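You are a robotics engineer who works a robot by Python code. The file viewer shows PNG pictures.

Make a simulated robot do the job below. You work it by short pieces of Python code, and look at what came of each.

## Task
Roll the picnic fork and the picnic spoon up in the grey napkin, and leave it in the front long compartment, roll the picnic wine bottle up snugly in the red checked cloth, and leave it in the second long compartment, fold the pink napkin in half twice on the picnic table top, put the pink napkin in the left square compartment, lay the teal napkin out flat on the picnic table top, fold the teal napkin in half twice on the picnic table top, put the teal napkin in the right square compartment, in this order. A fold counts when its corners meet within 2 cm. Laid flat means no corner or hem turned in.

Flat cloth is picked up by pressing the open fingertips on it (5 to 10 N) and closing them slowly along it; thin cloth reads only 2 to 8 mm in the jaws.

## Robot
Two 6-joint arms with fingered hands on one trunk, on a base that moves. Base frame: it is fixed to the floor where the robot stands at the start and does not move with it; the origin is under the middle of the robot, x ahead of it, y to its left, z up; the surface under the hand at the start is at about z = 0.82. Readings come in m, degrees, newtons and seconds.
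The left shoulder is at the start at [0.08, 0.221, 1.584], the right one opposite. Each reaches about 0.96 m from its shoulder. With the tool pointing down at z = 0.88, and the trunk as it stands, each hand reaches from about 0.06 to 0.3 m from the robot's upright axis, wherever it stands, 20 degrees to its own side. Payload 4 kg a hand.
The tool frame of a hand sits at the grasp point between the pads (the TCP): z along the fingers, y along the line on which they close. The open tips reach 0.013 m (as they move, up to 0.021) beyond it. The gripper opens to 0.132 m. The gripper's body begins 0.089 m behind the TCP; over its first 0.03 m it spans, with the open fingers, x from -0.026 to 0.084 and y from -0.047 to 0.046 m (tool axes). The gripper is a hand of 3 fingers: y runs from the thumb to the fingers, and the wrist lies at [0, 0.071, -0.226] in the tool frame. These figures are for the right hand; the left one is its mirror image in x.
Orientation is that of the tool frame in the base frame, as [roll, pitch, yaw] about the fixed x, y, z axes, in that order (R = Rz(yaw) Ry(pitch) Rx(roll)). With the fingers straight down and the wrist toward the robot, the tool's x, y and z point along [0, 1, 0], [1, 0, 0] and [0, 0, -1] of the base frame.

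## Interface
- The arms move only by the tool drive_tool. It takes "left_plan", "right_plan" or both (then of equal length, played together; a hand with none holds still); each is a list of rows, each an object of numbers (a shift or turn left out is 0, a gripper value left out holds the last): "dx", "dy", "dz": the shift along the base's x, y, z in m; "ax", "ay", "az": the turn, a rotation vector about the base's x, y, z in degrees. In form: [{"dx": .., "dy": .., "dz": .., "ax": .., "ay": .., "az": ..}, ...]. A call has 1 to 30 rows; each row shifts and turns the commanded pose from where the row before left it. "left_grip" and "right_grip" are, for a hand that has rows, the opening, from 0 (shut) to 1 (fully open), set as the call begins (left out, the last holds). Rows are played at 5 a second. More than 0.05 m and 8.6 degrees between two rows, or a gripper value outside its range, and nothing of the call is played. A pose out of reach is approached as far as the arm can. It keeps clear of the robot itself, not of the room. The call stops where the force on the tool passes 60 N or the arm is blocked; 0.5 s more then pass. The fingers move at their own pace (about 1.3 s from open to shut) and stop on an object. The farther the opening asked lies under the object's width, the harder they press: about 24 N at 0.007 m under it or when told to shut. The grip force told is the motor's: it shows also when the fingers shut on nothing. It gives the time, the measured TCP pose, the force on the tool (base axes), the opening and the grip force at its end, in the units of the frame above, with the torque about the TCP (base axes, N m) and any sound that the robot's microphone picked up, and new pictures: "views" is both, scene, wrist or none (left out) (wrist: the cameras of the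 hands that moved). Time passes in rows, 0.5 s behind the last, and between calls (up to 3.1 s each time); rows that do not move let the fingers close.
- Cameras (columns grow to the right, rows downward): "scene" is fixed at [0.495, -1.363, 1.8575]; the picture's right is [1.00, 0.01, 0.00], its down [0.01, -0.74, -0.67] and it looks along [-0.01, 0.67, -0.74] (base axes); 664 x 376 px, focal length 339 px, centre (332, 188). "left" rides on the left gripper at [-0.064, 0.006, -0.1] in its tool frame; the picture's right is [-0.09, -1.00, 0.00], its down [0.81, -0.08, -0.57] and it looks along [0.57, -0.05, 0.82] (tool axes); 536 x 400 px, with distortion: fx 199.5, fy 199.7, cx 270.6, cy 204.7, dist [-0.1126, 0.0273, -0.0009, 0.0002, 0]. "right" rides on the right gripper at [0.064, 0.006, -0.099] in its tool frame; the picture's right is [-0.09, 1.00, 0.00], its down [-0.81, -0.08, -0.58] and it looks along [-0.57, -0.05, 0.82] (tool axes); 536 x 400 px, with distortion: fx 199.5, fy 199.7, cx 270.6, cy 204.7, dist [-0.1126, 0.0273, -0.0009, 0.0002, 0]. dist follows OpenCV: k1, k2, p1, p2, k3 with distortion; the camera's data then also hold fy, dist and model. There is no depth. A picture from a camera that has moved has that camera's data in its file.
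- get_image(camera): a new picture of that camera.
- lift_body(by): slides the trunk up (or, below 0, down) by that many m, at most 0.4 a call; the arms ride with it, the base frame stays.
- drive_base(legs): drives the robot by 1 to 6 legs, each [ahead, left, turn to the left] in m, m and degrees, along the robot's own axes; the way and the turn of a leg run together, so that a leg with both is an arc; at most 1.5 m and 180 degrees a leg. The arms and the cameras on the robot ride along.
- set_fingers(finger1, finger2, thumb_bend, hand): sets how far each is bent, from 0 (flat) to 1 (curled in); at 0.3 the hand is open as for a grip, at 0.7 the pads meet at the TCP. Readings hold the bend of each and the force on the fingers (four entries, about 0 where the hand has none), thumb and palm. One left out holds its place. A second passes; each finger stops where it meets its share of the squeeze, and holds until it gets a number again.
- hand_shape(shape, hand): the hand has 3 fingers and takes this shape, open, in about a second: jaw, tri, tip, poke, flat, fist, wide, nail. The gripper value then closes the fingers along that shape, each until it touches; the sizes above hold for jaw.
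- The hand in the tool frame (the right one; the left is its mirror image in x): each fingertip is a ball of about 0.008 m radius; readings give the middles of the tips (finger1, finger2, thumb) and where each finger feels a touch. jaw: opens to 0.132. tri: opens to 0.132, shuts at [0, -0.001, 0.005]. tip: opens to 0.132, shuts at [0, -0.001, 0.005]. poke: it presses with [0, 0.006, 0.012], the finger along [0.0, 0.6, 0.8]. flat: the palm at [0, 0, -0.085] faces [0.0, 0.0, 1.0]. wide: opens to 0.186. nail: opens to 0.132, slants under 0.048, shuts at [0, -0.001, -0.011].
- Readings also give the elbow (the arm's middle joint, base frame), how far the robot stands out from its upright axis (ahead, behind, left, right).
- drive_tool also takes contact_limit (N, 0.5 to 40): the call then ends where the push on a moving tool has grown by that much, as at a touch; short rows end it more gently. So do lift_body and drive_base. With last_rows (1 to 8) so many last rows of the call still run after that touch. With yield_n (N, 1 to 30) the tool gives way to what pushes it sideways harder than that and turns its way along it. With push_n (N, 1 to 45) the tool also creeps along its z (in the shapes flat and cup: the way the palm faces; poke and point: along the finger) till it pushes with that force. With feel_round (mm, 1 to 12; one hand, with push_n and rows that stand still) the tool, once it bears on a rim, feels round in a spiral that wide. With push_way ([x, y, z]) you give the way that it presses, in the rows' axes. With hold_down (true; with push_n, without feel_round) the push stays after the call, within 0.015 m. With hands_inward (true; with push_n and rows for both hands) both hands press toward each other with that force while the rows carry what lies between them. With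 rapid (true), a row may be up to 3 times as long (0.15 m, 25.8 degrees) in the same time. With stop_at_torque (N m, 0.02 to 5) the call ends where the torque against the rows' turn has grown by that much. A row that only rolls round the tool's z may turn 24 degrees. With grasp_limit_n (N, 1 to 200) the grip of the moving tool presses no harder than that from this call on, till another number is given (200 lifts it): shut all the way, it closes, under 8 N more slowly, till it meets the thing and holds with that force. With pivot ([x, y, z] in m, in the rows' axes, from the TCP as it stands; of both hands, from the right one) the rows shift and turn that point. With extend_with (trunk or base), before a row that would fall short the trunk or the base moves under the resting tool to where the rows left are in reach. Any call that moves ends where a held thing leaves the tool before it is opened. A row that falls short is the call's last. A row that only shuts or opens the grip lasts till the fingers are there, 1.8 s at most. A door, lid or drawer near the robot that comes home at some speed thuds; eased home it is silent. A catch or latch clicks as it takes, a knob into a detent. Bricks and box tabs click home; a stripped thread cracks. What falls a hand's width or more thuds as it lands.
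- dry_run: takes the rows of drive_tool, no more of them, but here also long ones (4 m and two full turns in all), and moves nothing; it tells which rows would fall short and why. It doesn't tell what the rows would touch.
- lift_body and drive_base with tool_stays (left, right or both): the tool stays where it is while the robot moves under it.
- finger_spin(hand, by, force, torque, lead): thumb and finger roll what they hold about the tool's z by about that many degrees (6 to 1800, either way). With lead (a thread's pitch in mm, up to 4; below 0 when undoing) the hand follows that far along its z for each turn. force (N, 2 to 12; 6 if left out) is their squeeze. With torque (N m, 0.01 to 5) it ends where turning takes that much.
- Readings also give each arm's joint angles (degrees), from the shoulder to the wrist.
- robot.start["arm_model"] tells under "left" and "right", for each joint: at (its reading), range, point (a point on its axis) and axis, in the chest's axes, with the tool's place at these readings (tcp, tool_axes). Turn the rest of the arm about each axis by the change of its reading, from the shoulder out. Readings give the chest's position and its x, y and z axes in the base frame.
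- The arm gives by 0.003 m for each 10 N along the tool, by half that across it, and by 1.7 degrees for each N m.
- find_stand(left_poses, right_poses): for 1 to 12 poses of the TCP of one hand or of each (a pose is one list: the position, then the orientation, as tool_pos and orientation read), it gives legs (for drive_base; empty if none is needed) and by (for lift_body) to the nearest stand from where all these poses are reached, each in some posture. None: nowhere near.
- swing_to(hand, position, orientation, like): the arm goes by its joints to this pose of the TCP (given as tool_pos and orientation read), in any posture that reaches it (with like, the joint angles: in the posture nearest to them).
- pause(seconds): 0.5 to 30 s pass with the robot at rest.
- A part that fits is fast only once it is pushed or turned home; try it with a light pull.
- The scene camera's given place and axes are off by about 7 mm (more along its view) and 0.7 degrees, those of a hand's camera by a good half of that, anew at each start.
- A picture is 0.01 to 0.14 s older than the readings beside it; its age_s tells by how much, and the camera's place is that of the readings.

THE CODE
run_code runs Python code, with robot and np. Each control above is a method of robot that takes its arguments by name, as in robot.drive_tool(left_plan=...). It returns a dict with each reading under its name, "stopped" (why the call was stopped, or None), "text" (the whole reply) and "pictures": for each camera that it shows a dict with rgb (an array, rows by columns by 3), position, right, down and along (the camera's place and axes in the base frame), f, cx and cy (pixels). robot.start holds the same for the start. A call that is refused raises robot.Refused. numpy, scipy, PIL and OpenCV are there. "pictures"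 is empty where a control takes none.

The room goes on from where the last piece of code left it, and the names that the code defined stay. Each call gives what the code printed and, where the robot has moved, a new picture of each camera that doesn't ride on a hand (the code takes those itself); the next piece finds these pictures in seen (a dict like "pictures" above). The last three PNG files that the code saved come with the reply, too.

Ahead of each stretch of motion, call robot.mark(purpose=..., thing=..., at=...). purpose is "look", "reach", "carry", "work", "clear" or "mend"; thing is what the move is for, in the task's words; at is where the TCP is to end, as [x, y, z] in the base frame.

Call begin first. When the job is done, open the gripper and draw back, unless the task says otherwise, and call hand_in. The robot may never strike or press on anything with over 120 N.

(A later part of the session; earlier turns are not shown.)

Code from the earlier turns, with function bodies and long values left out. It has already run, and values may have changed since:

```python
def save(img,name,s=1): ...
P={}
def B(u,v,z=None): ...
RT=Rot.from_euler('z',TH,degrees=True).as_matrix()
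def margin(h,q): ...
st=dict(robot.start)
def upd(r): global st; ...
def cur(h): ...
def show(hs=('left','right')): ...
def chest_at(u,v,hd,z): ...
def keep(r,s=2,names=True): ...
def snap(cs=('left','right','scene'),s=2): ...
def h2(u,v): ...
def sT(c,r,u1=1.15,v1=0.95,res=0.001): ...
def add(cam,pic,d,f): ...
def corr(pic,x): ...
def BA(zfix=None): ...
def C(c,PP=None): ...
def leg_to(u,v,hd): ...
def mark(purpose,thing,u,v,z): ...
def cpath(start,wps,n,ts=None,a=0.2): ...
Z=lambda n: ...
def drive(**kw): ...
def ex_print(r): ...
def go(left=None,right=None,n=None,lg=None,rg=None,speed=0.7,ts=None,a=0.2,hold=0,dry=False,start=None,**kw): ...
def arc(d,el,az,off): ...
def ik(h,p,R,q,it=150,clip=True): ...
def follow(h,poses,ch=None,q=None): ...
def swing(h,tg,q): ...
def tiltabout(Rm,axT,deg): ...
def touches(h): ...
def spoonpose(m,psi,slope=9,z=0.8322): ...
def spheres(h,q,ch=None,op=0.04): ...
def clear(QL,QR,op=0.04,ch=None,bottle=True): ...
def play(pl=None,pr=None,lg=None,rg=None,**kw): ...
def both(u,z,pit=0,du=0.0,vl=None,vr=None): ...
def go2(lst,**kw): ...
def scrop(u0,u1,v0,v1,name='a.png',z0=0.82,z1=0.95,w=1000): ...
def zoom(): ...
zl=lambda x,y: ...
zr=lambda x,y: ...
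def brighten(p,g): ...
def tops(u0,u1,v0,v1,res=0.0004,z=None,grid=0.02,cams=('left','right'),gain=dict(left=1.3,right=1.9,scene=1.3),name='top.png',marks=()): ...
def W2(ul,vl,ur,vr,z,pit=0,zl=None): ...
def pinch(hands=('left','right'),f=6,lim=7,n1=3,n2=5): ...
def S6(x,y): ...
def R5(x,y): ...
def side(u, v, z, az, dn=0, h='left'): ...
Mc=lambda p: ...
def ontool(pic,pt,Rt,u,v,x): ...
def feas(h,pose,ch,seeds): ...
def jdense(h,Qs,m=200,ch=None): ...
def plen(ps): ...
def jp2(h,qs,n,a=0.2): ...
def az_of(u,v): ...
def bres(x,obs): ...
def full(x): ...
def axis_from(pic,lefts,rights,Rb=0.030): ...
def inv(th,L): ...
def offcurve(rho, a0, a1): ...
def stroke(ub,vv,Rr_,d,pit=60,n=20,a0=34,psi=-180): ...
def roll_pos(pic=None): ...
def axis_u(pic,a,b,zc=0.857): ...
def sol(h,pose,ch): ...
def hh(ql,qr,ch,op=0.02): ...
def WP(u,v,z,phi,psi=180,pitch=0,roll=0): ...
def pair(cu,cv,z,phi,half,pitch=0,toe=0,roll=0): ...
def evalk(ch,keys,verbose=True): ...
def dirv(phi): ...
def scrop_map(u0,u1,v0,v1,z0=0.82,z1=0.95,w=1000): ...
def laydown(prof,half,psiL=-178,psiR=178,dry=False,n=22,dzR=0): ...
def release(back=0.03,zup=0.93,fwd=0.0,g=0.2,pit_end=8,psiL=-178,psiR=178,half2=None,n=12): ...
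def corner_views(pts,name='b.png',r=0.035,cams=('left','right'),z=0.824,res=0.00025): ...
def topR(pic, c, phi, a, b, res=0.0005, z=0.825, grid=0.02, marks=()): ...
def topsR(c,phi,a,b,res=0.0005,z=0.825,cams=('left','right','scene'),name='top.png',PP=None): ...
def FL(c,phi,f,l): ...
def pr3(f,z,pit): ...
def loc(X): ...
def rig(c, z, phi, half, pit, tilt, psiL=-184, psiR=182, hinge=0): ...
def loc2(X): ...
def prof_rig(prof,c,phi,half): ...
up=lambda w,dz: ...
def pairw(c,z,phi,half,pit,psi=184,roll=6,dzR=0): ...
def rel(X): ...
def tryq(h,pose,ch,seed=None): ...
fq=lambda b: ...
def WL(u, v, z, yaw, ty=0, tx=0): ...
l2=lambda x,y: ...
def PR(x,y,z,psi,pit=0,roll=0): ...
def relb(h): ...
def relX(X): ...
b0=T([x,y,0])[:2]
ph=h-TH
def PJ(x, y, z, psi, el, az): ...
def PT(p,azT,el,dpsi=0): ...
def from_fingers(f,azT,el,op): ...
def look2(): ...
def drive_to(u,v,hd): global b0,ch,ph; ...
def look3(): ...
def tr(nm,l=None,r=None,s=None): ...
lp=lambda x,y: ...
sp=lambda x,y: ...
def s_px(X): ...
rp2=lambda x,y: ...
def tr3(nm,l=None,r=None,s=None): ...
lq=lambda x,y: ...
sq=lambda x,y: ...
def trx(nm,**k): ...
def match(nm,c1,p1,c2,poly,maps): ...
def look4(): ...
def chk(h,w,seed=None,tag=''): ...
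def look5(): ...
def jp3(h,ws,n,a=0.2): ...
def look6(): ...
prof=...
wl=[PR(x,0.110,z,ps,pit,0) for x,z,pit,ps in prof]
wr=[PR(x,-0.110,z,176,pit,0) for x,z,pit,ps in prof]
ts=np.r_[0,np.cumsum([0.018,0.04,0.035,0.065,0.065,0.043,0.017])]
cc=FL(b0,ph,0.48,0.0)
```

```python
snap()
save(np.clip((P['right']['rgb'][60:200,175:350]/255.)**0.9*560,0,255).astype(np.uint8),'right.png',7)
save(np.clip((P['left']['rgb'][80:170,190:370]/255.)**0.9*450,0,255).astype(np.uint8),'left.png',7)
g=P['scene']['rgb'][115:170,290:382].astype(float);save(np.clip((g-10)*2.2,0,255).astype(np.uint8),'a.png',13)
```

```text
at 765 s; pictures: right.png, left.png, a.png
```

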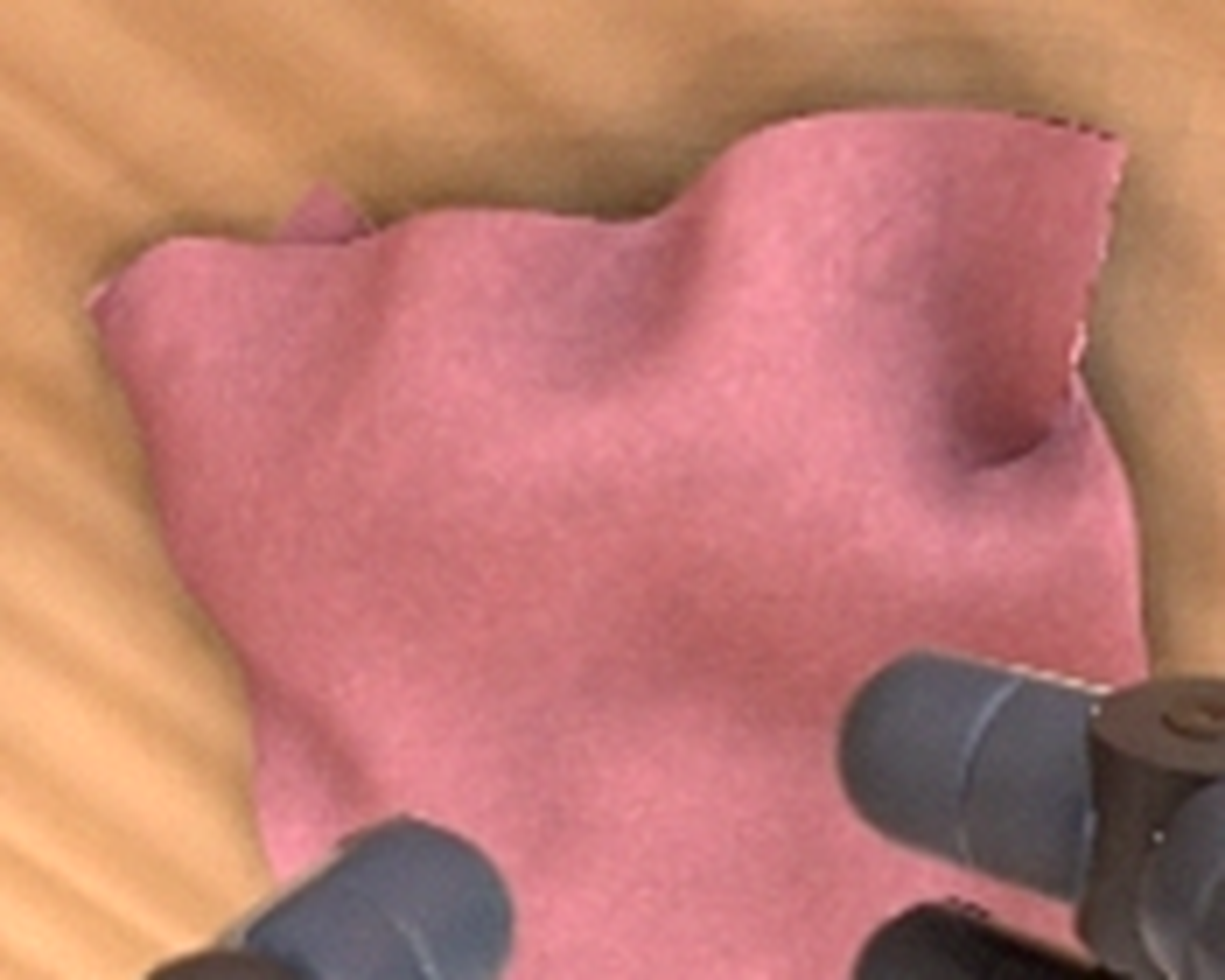

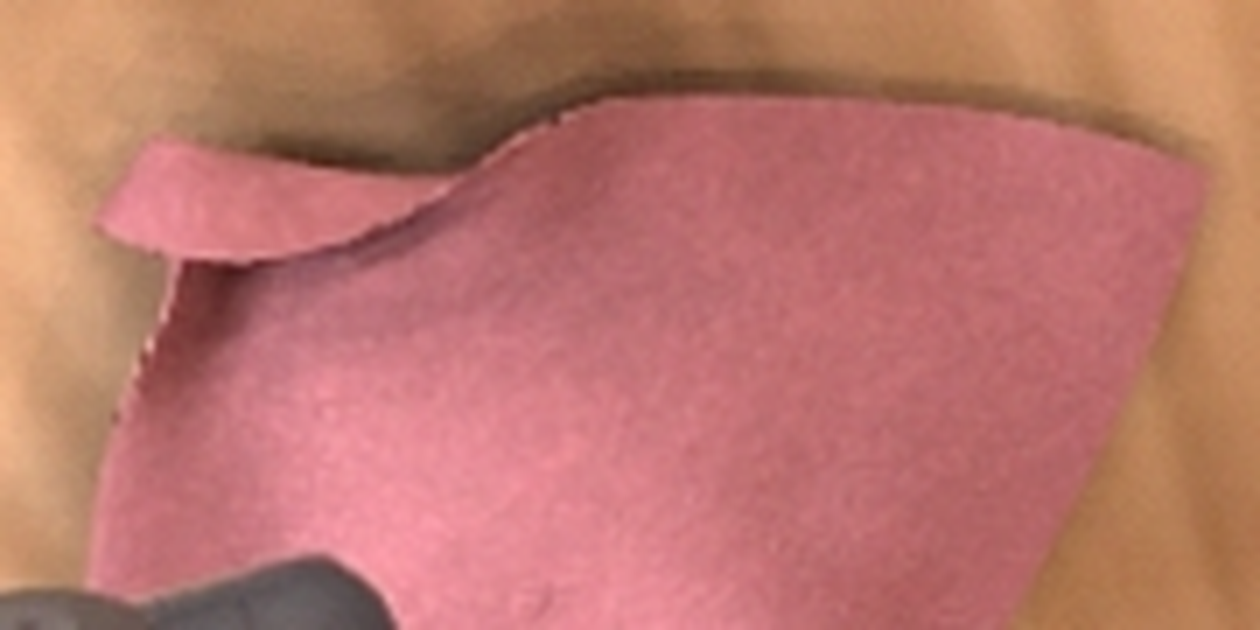

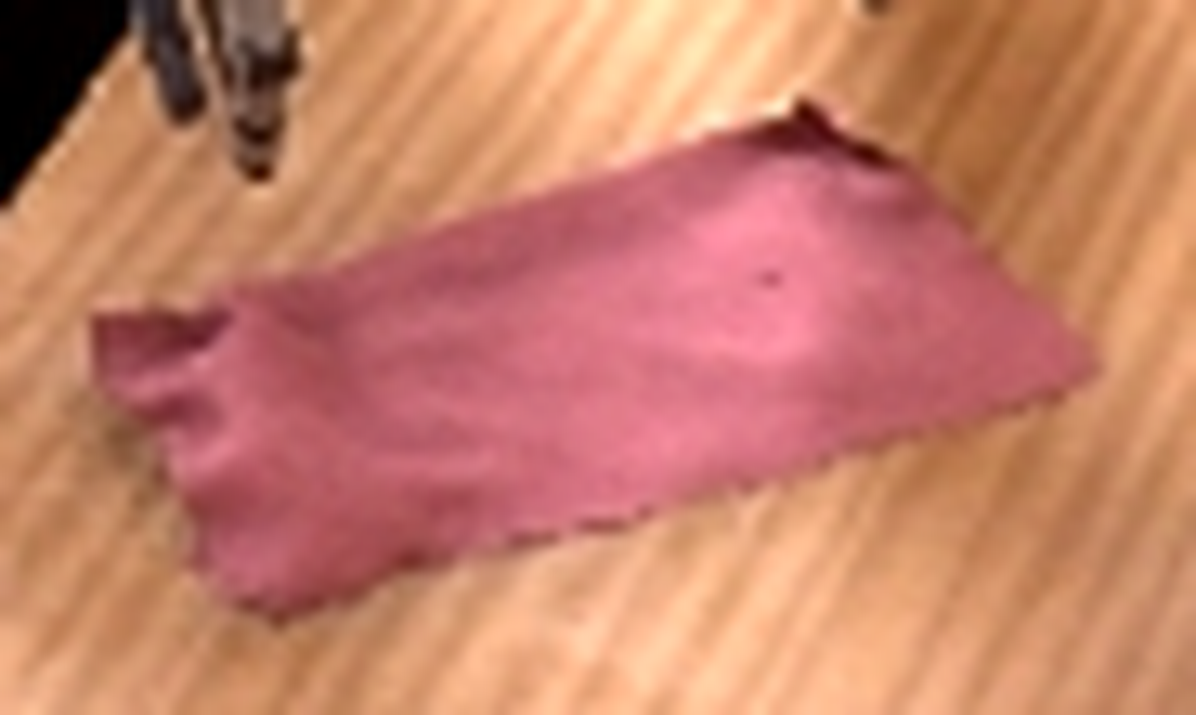

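```python
robot.mark(purpose='mend',thing='pink napkin',at=[round(float(x),3) for x in B(*FL(b0,ph,0.418,0.138),0.839)])
r=upd(robot.lift_body(by=-0.08));ch=chest_at(*b0,ph,st['chest position'][2]);print(relb('left'),relb('right'),st['chest position'])
wl=[PR(0.422,0.098,0.848,-178,5,0),PR(0.419,0.112,0.841,-178,5,0),PR(0.418,0.138,0.8395,-178,5,0)]
wr=[PR(0.422,-0.098,0.848,178,5,0),PR(0.419,-0.110,0.841,178,5,0),PR(0.418,-0.132,0.8395,178,5,0)]
go(wl,wr,n=10,a=0.25,lg=0.29,rg=0.29)
print(relb('left'),relb('right'),st['left_force'],st['right_force'],st['left_opening'])
snap();look5();save(np.clip(P['scene']['rgb'][90:190,280:420]*2.0,0,255).astype(np.uint8),'a.png',8)
```

```text
[0.459 0.111 0.87 ] [ 0.457 -0.112  0.872] [0.2689, 0.2882, 1.4494]
[0.419 0.138 0.839] [ 0.417 -0.131  0.839] [-0.1, 0.1, -0.6] [0.0, 0.2, 0.0] 0.0378
at 769 s; pictures: scene, left.png, right.png, a.png
```

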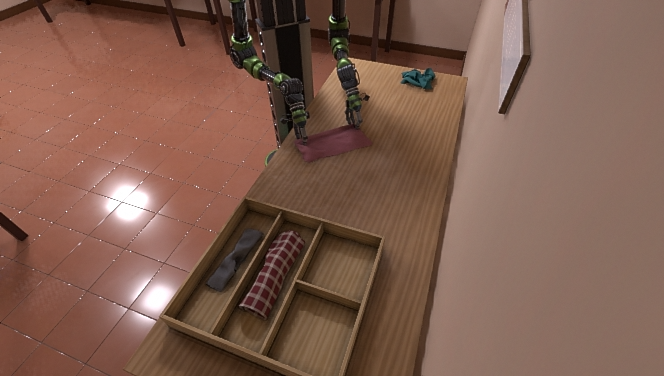

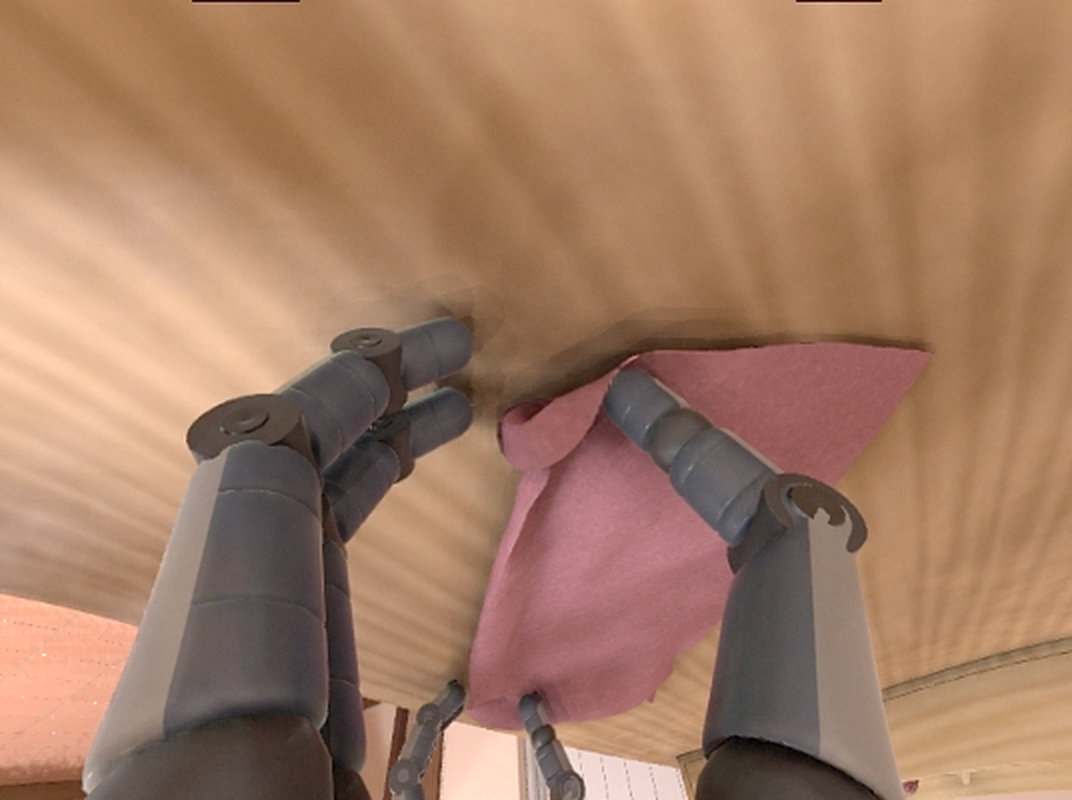

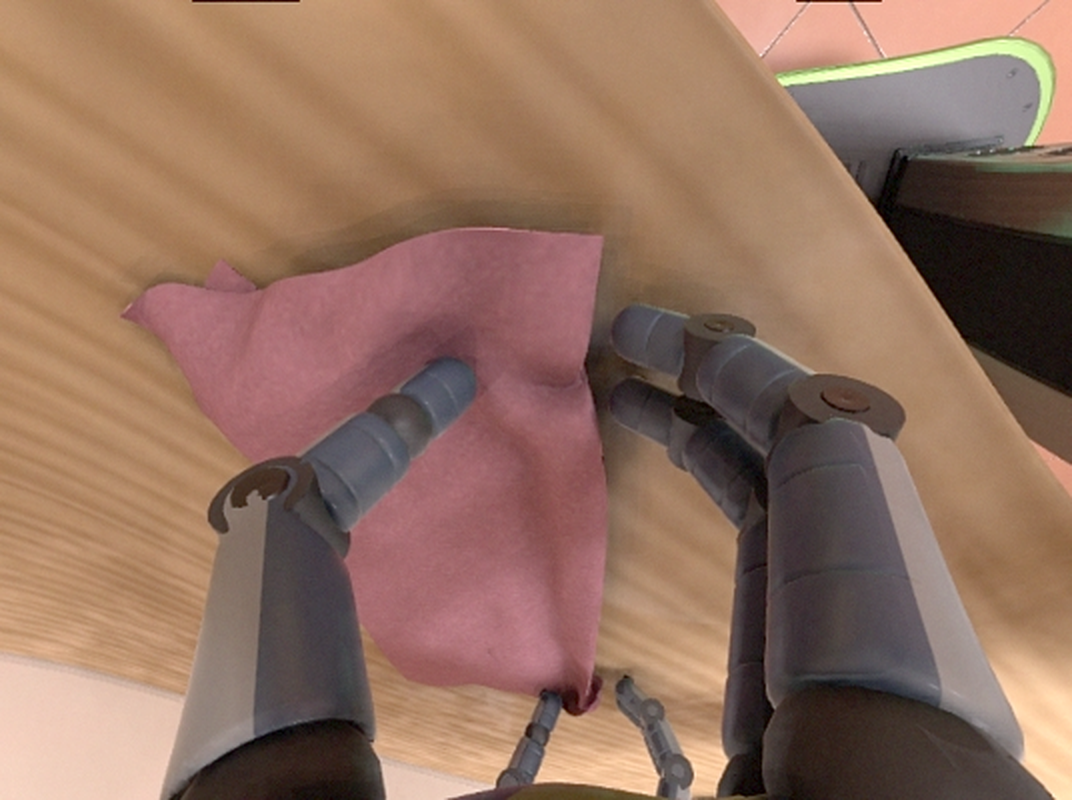

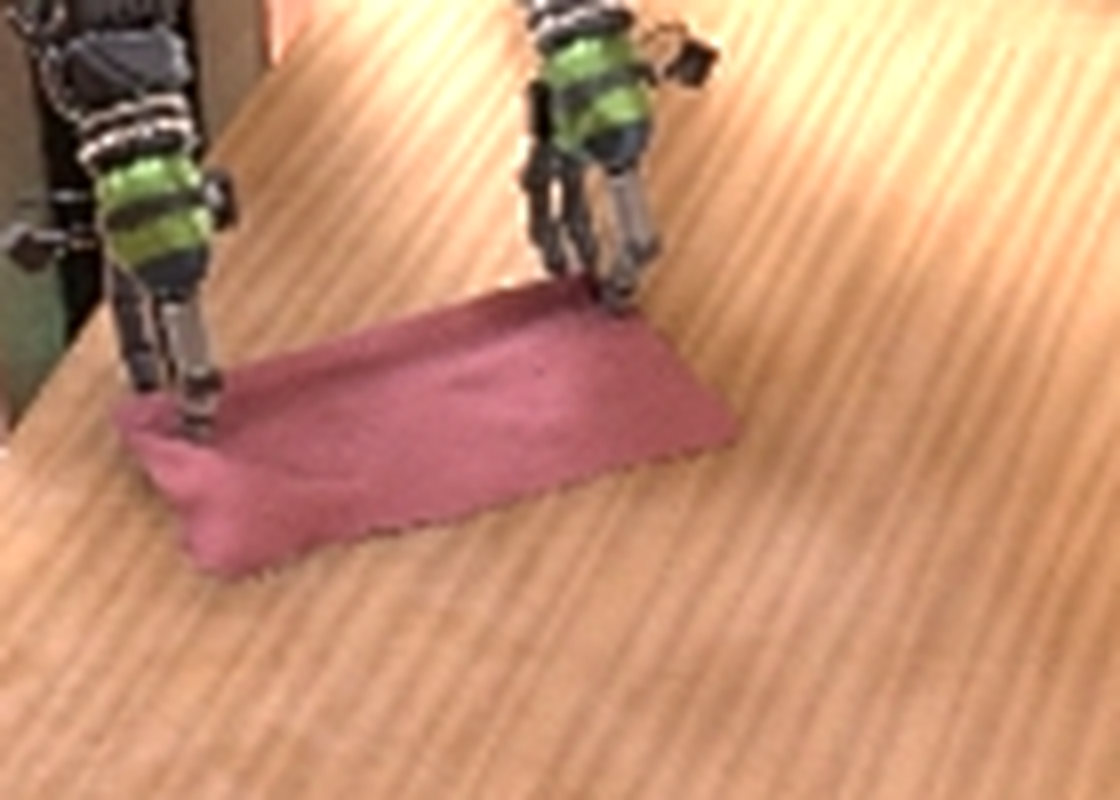

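```python
drive(right_plan=Z(3),push_n=4,hold_down=True);print(relb('right'),st['right_force'])
wl=[PR(0.412,0.13,0.868,-178,2,0),PR(0.392,0.085,0.866,-178,0,0),PR(0.389,0.078,0.845,-178,-2,0),PR(0.389,0.10,0.841,-178,-2,0),PR(0.389,0.152,0.8385,-178,-2,0)]
robot.mark(purpose='mend',thing='pink napkin',at=[round(float(x),3) for x in wl[-1][0]])
go(wl,None,n=17,a=0.15)
print(relb('left'),relb('right'),st['left_force'],st['right_force'],st['left_opening'])
snap();look5();save(np.clip(P['scene']['rgb'][90:190,280:420]*2.0,0,255).astype(np.uint8),'a.png',8)
```

```text
[ 0.417 -0.131  0.837] [0.0, 0.5, 3.1]
[0.387 0.154 0.838] [ 0.417 -0.13   0.837] [-0.8, -0.2, 0.1] [-0.8, -0.4, 3.5] 0.0378
at 774 s; pictures: scene, left.png, right.png, a.png
```

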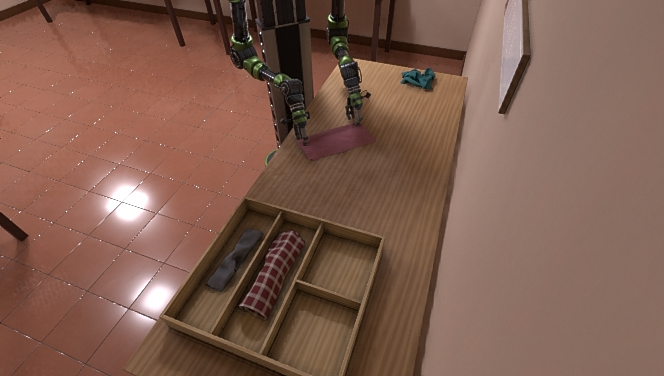

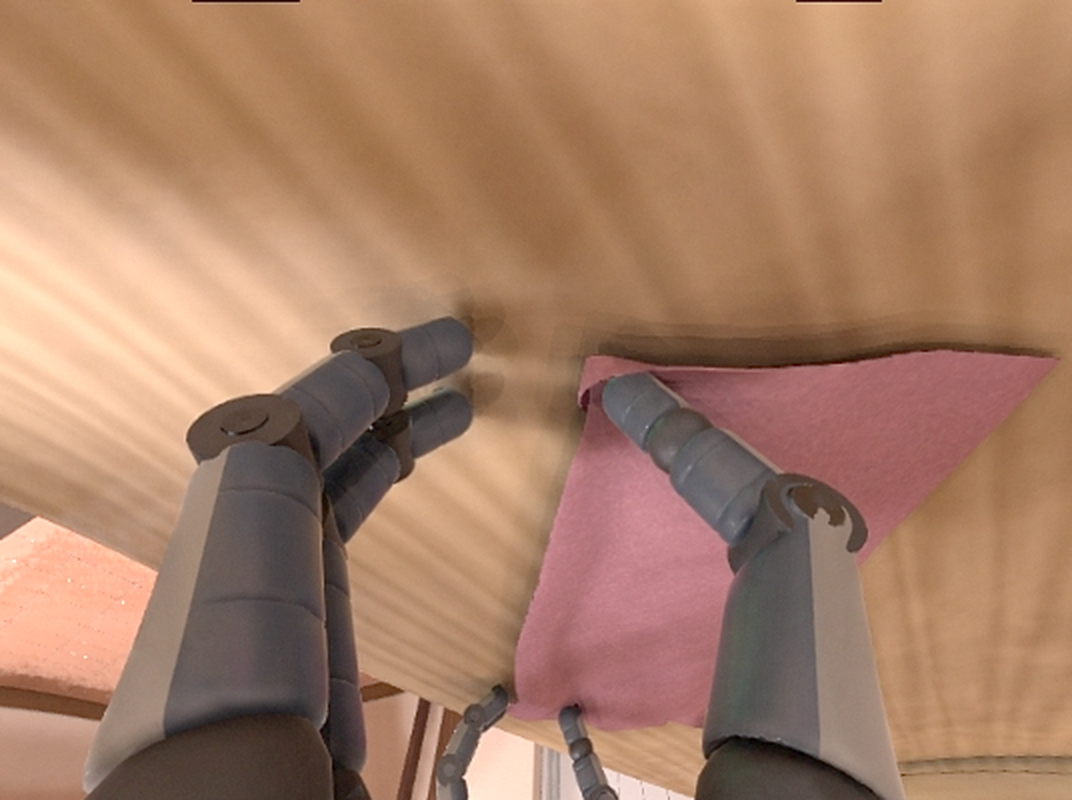

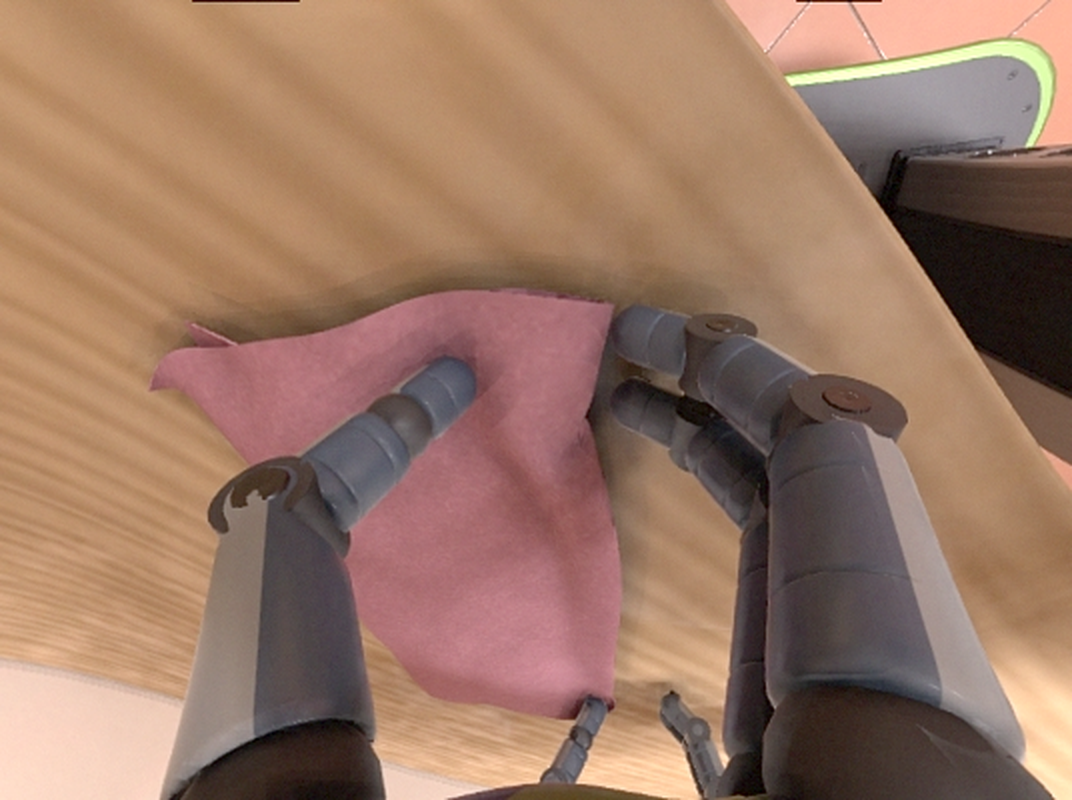

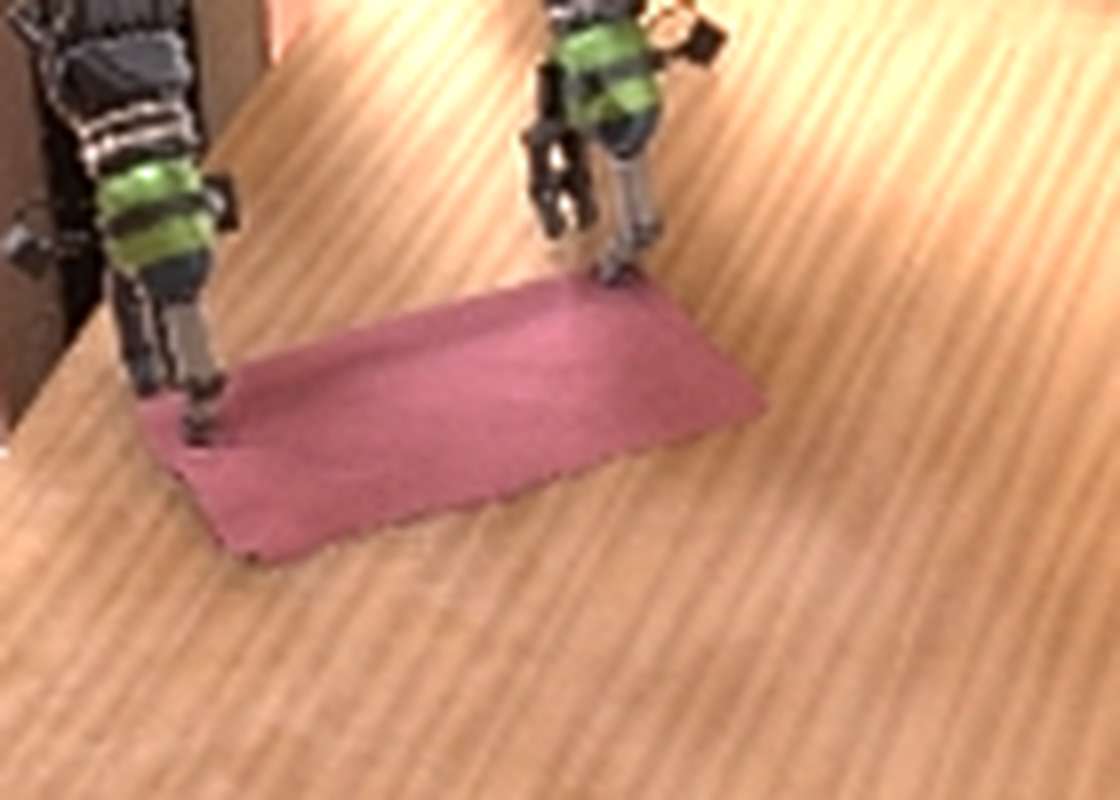

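```python
go(None,PR(0.417,-0.13,0.8385,178,-3,0),n=3,a=0.3)
drive(right_plan=Z(3),push_n=4,hold_down=True);print(relb('right'),st['right_force'],st['right_touch'])
wl=[PR(0.388,0.172,0.8375,-178,-2,0),PR(0.388,0.186,0.837,-178,-2,0)]
go(wl,None,n=6,a=0.3)
print(relb('left'),relb('right'),st['left_force'],st['right_force'],st['left_opening'])
snap();look5();save(np.clip(P['scene']['rgb'][90:190,280:420]*2.0,0,255).astype(np.uint8),'a.png',8)
```

```text
[ 0.418 -0.13   0.835] [-0.8, -1.1, 3.2] [[0.0146, 0.0264, 0.0151], [-0.0093, 0.0274, 0.0146], None]
[0.388 0.186 0.836] [ 0.418 -0.13   0.836] [-0.4, 0.1, -0.2] [0.1, 1.0, 3.5] 0.0381
at 778 s; pictures: scene, left.png, right.png, a.png
```

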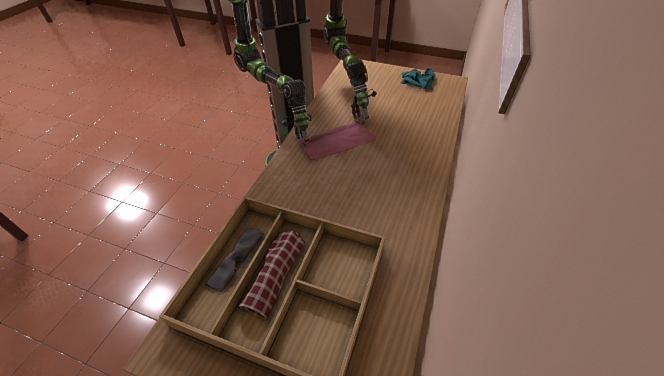

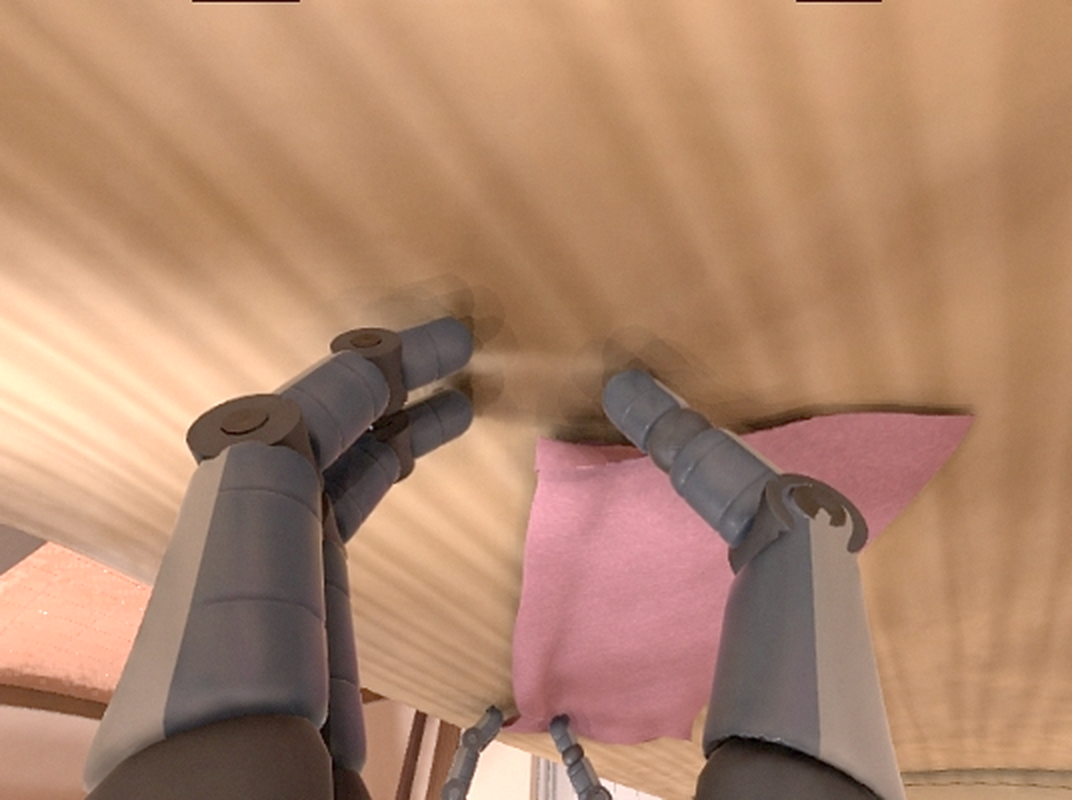

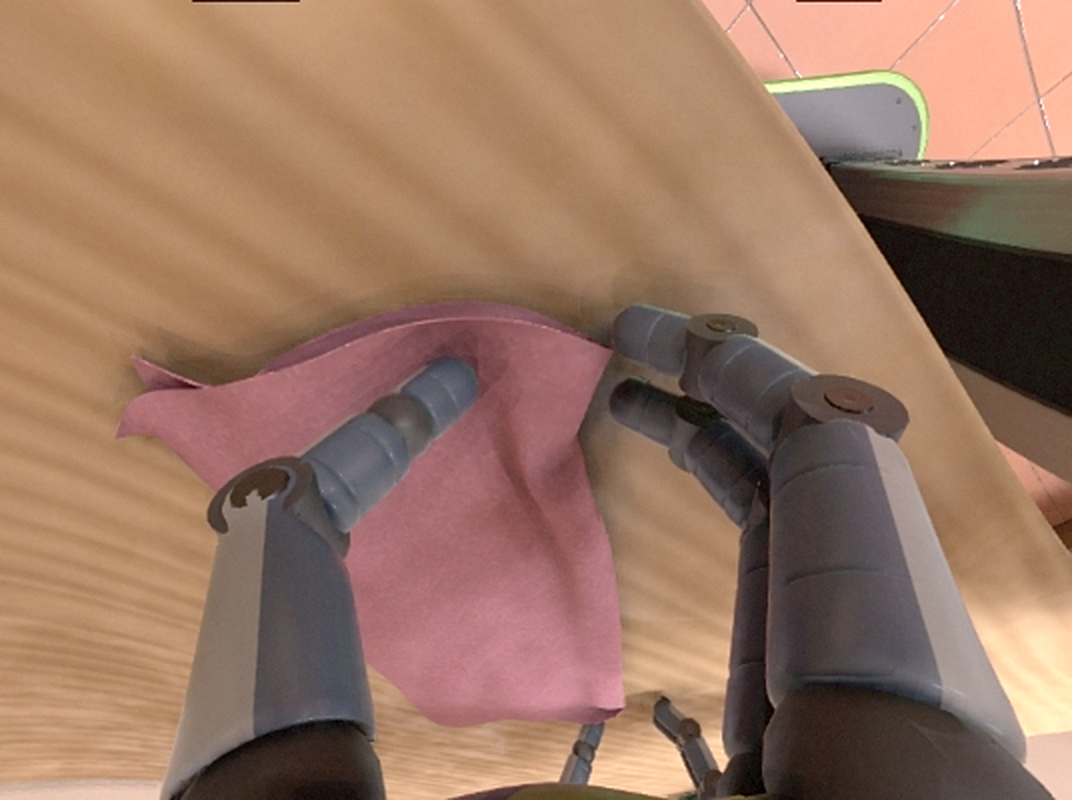

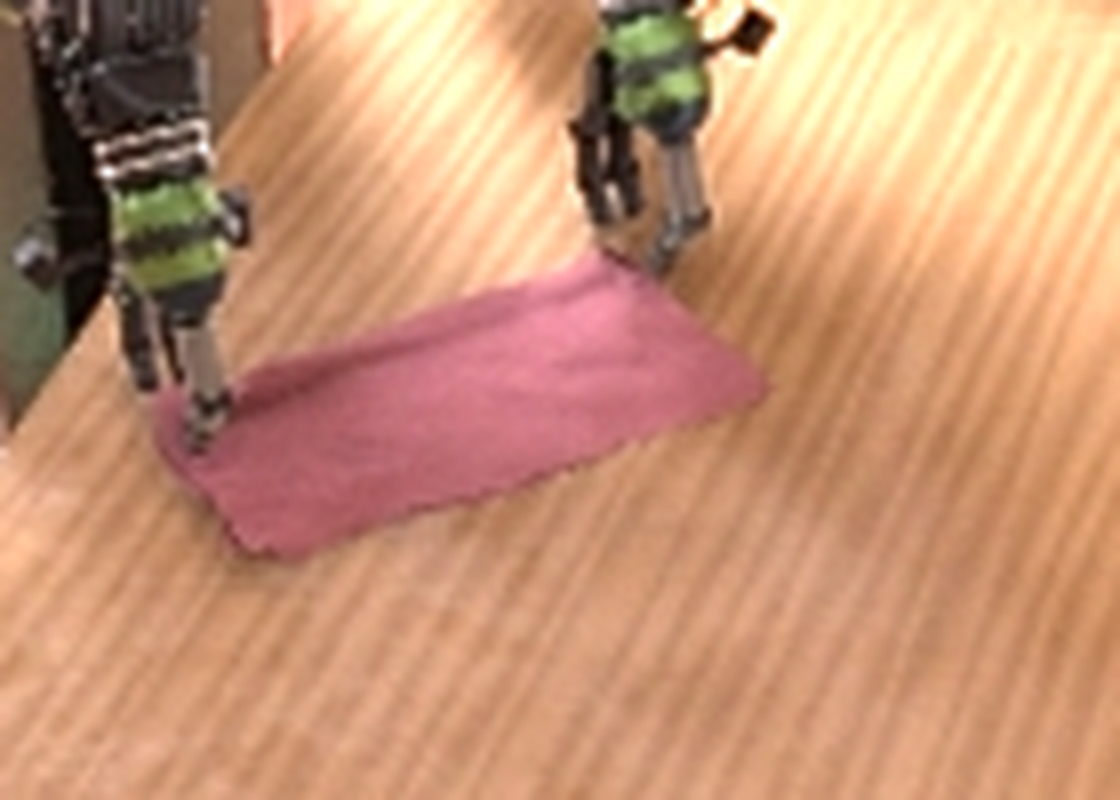

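```python
wl=[PR(0.39,0.19,0.865,-178,0,0),PR(0.47,0.17,0.93,-174,6,-10)];wr=[PR(0.418,-0.13,0.865,178,0,0),PR(0.48,-0.15,0.93,178,6,10)]
robot.mark(purpose='clear',thing='pink napkin',at=[round(float(x),3) for x in wl[-1][0]])
go(wl,wr,n=9,a=0.25,lg=0.33,rg=0.33)
snap();cc=FL(b0,ph,0.49,0.0)
topsR(cc,ph,0.13,0.21,res=0.00045,cams=('left','right'),name='top.png')
save(np.clip((P['left']['rgb']/255.)**0.7*380,0,255).astype(np.uint8),'left.png',2)
save(np.clip((P['right']['rgb']/255.)**0.7*420,0,255).astype(np.uint8),'right.png',2)
```

```text
at 781 s; pictures: scene, top.png, left.png, right.png
```

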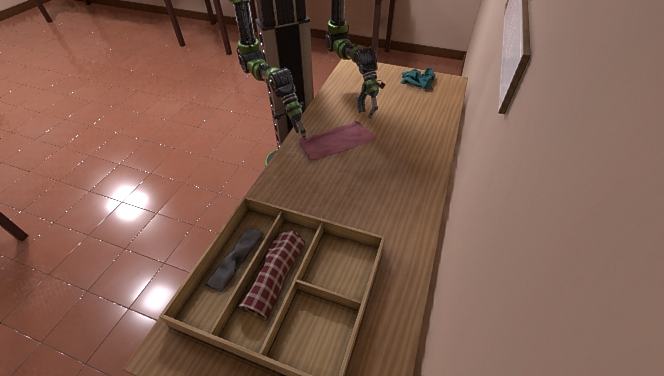

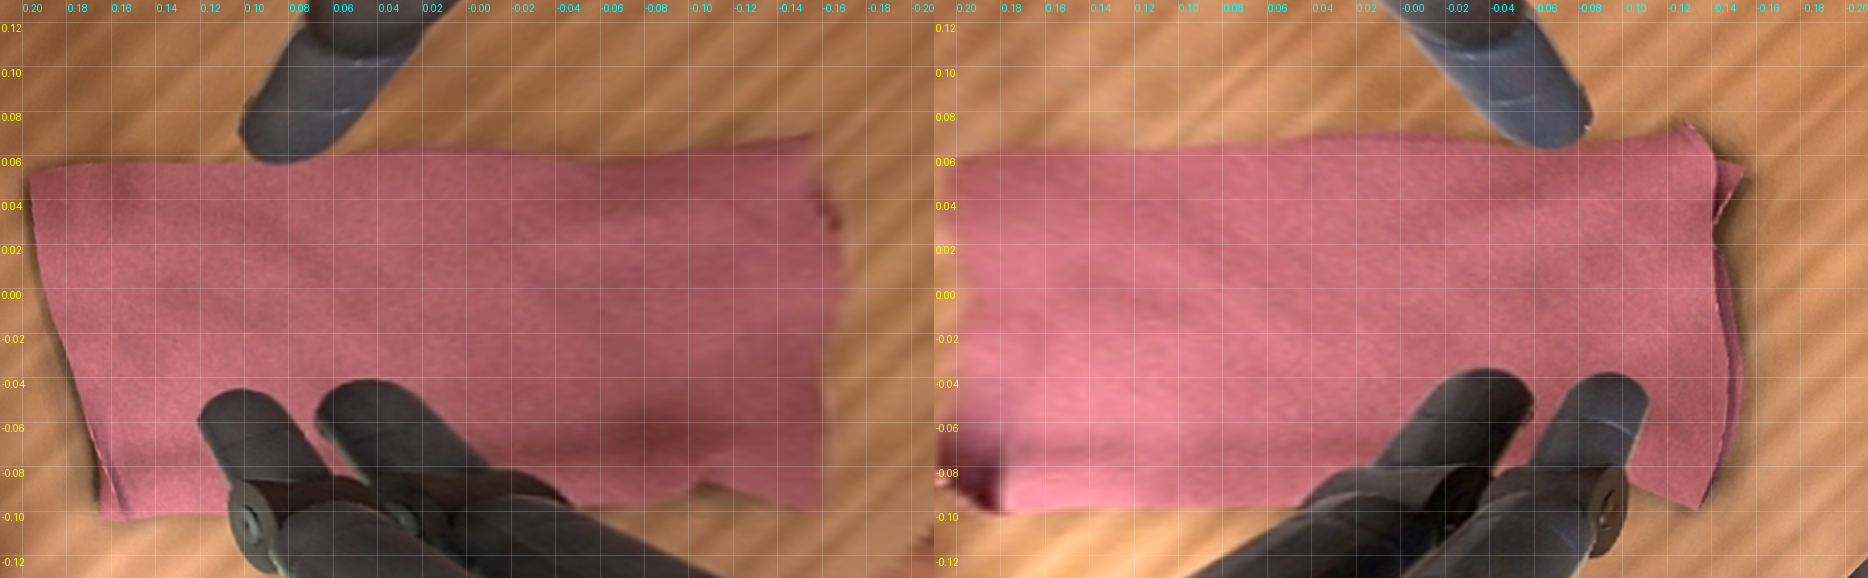

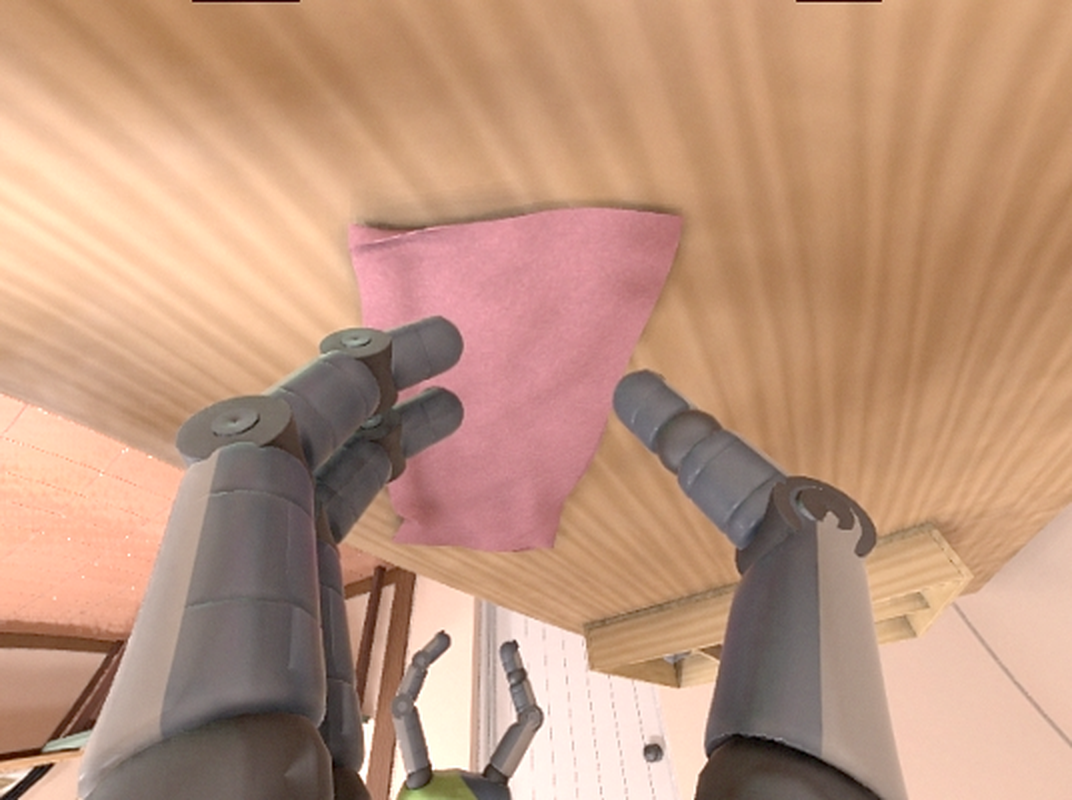

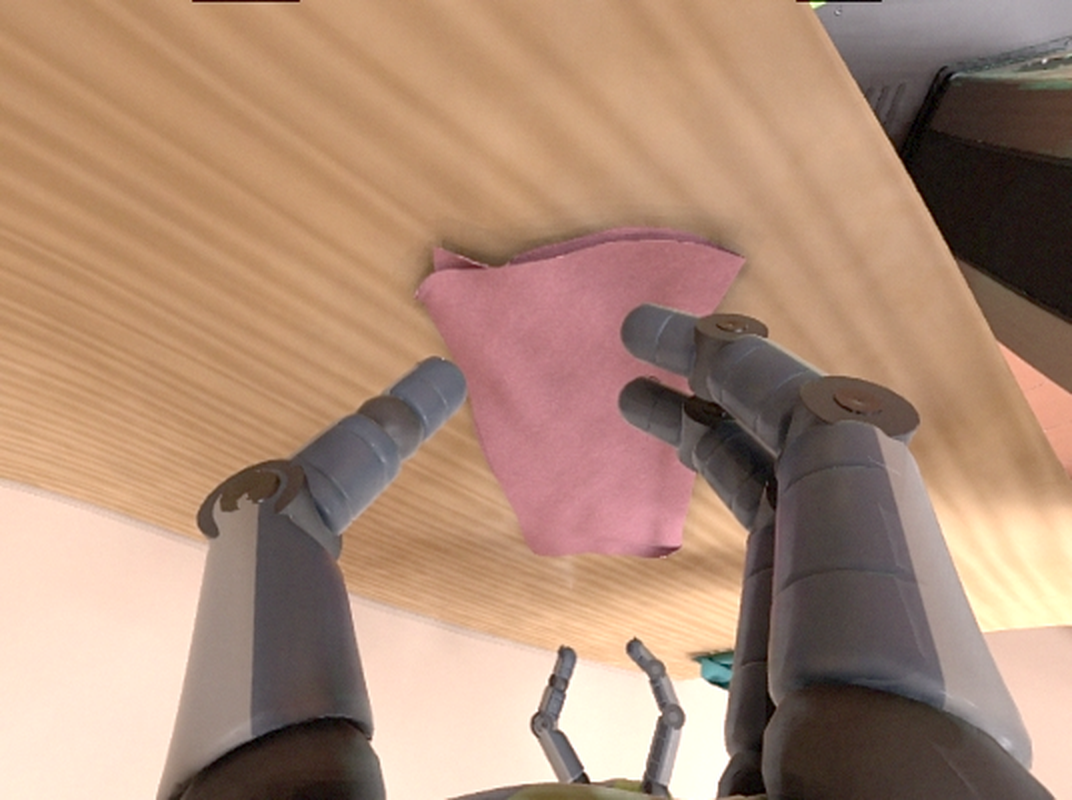

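```python
def pinchE(dirs,f=7,lim=12,n1=3,n2=7,n3=2,w=None):
    # dirs: hand -> base-frame shift of the TCP while the fingers shut
    drive(**{h+'_plan':Z(n1) for h in dirs},push_n=f)
    print('pressed',[(relb(h),st[h+'_force'][2],[t is not None for t in (st.get(h+'_touch') or [])]) for h in dirs])
    w=np.ones(n2)/n2 if w is None else np.array(w)/sum(w)
    a={h+'_plan':[dict(dx=float(d[0]*k),dy=float(d[1]*k),dz=float(d[2]*k)) for k in w]+Z(n3) for h,d in dirs.items()};a.update({h+'_grip':0 for h in dirs})
    drive(**a,push_n=f,grasp_limit_n=lim)
    print('shut',[(relb(h),st[h+'_opening'],st[h+'_grip_force']) for h in dirs])
wL=PR(0.403,0.14,0.839,-178,0,0);wR=PR(0.406,-0.108,0.839,178,0,0)
robot.mark(purpose='mend',thing='pink napkin',at=[round(float(x),3) for x in wL[0]])
go([up(wL,0.03),wL],[up(wR,0.03),wR],n=9,a=0.3,lg=0.29,rg=0.29)
D=RT@np.r_[dirv(ph),0]
pinchE(dict(left=0.018*D,right=0.018*D),w=[2,1.3,1,1,1,1])
snap();look5();save(np.clip(P['scene']['rgb'][90:190,280:420]*2.0,0,255).astype(np.uint8),'a.png',8)
```

```text
pressed [(array([0.406, 0.142, 0.834]), 8.1, [True, False, False]), (array([ 0.405, -0.108,  0.835]), 7.8, [True, False, False])]
shut [(array([0.422, 0.142, 0.836]), 0.0001, 6.9), (array([ 0.422, -0.107,  0.837]), 0.0012, 12.0)]
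at 787 s; pictures: scene, left.png, right.png, a.png
```

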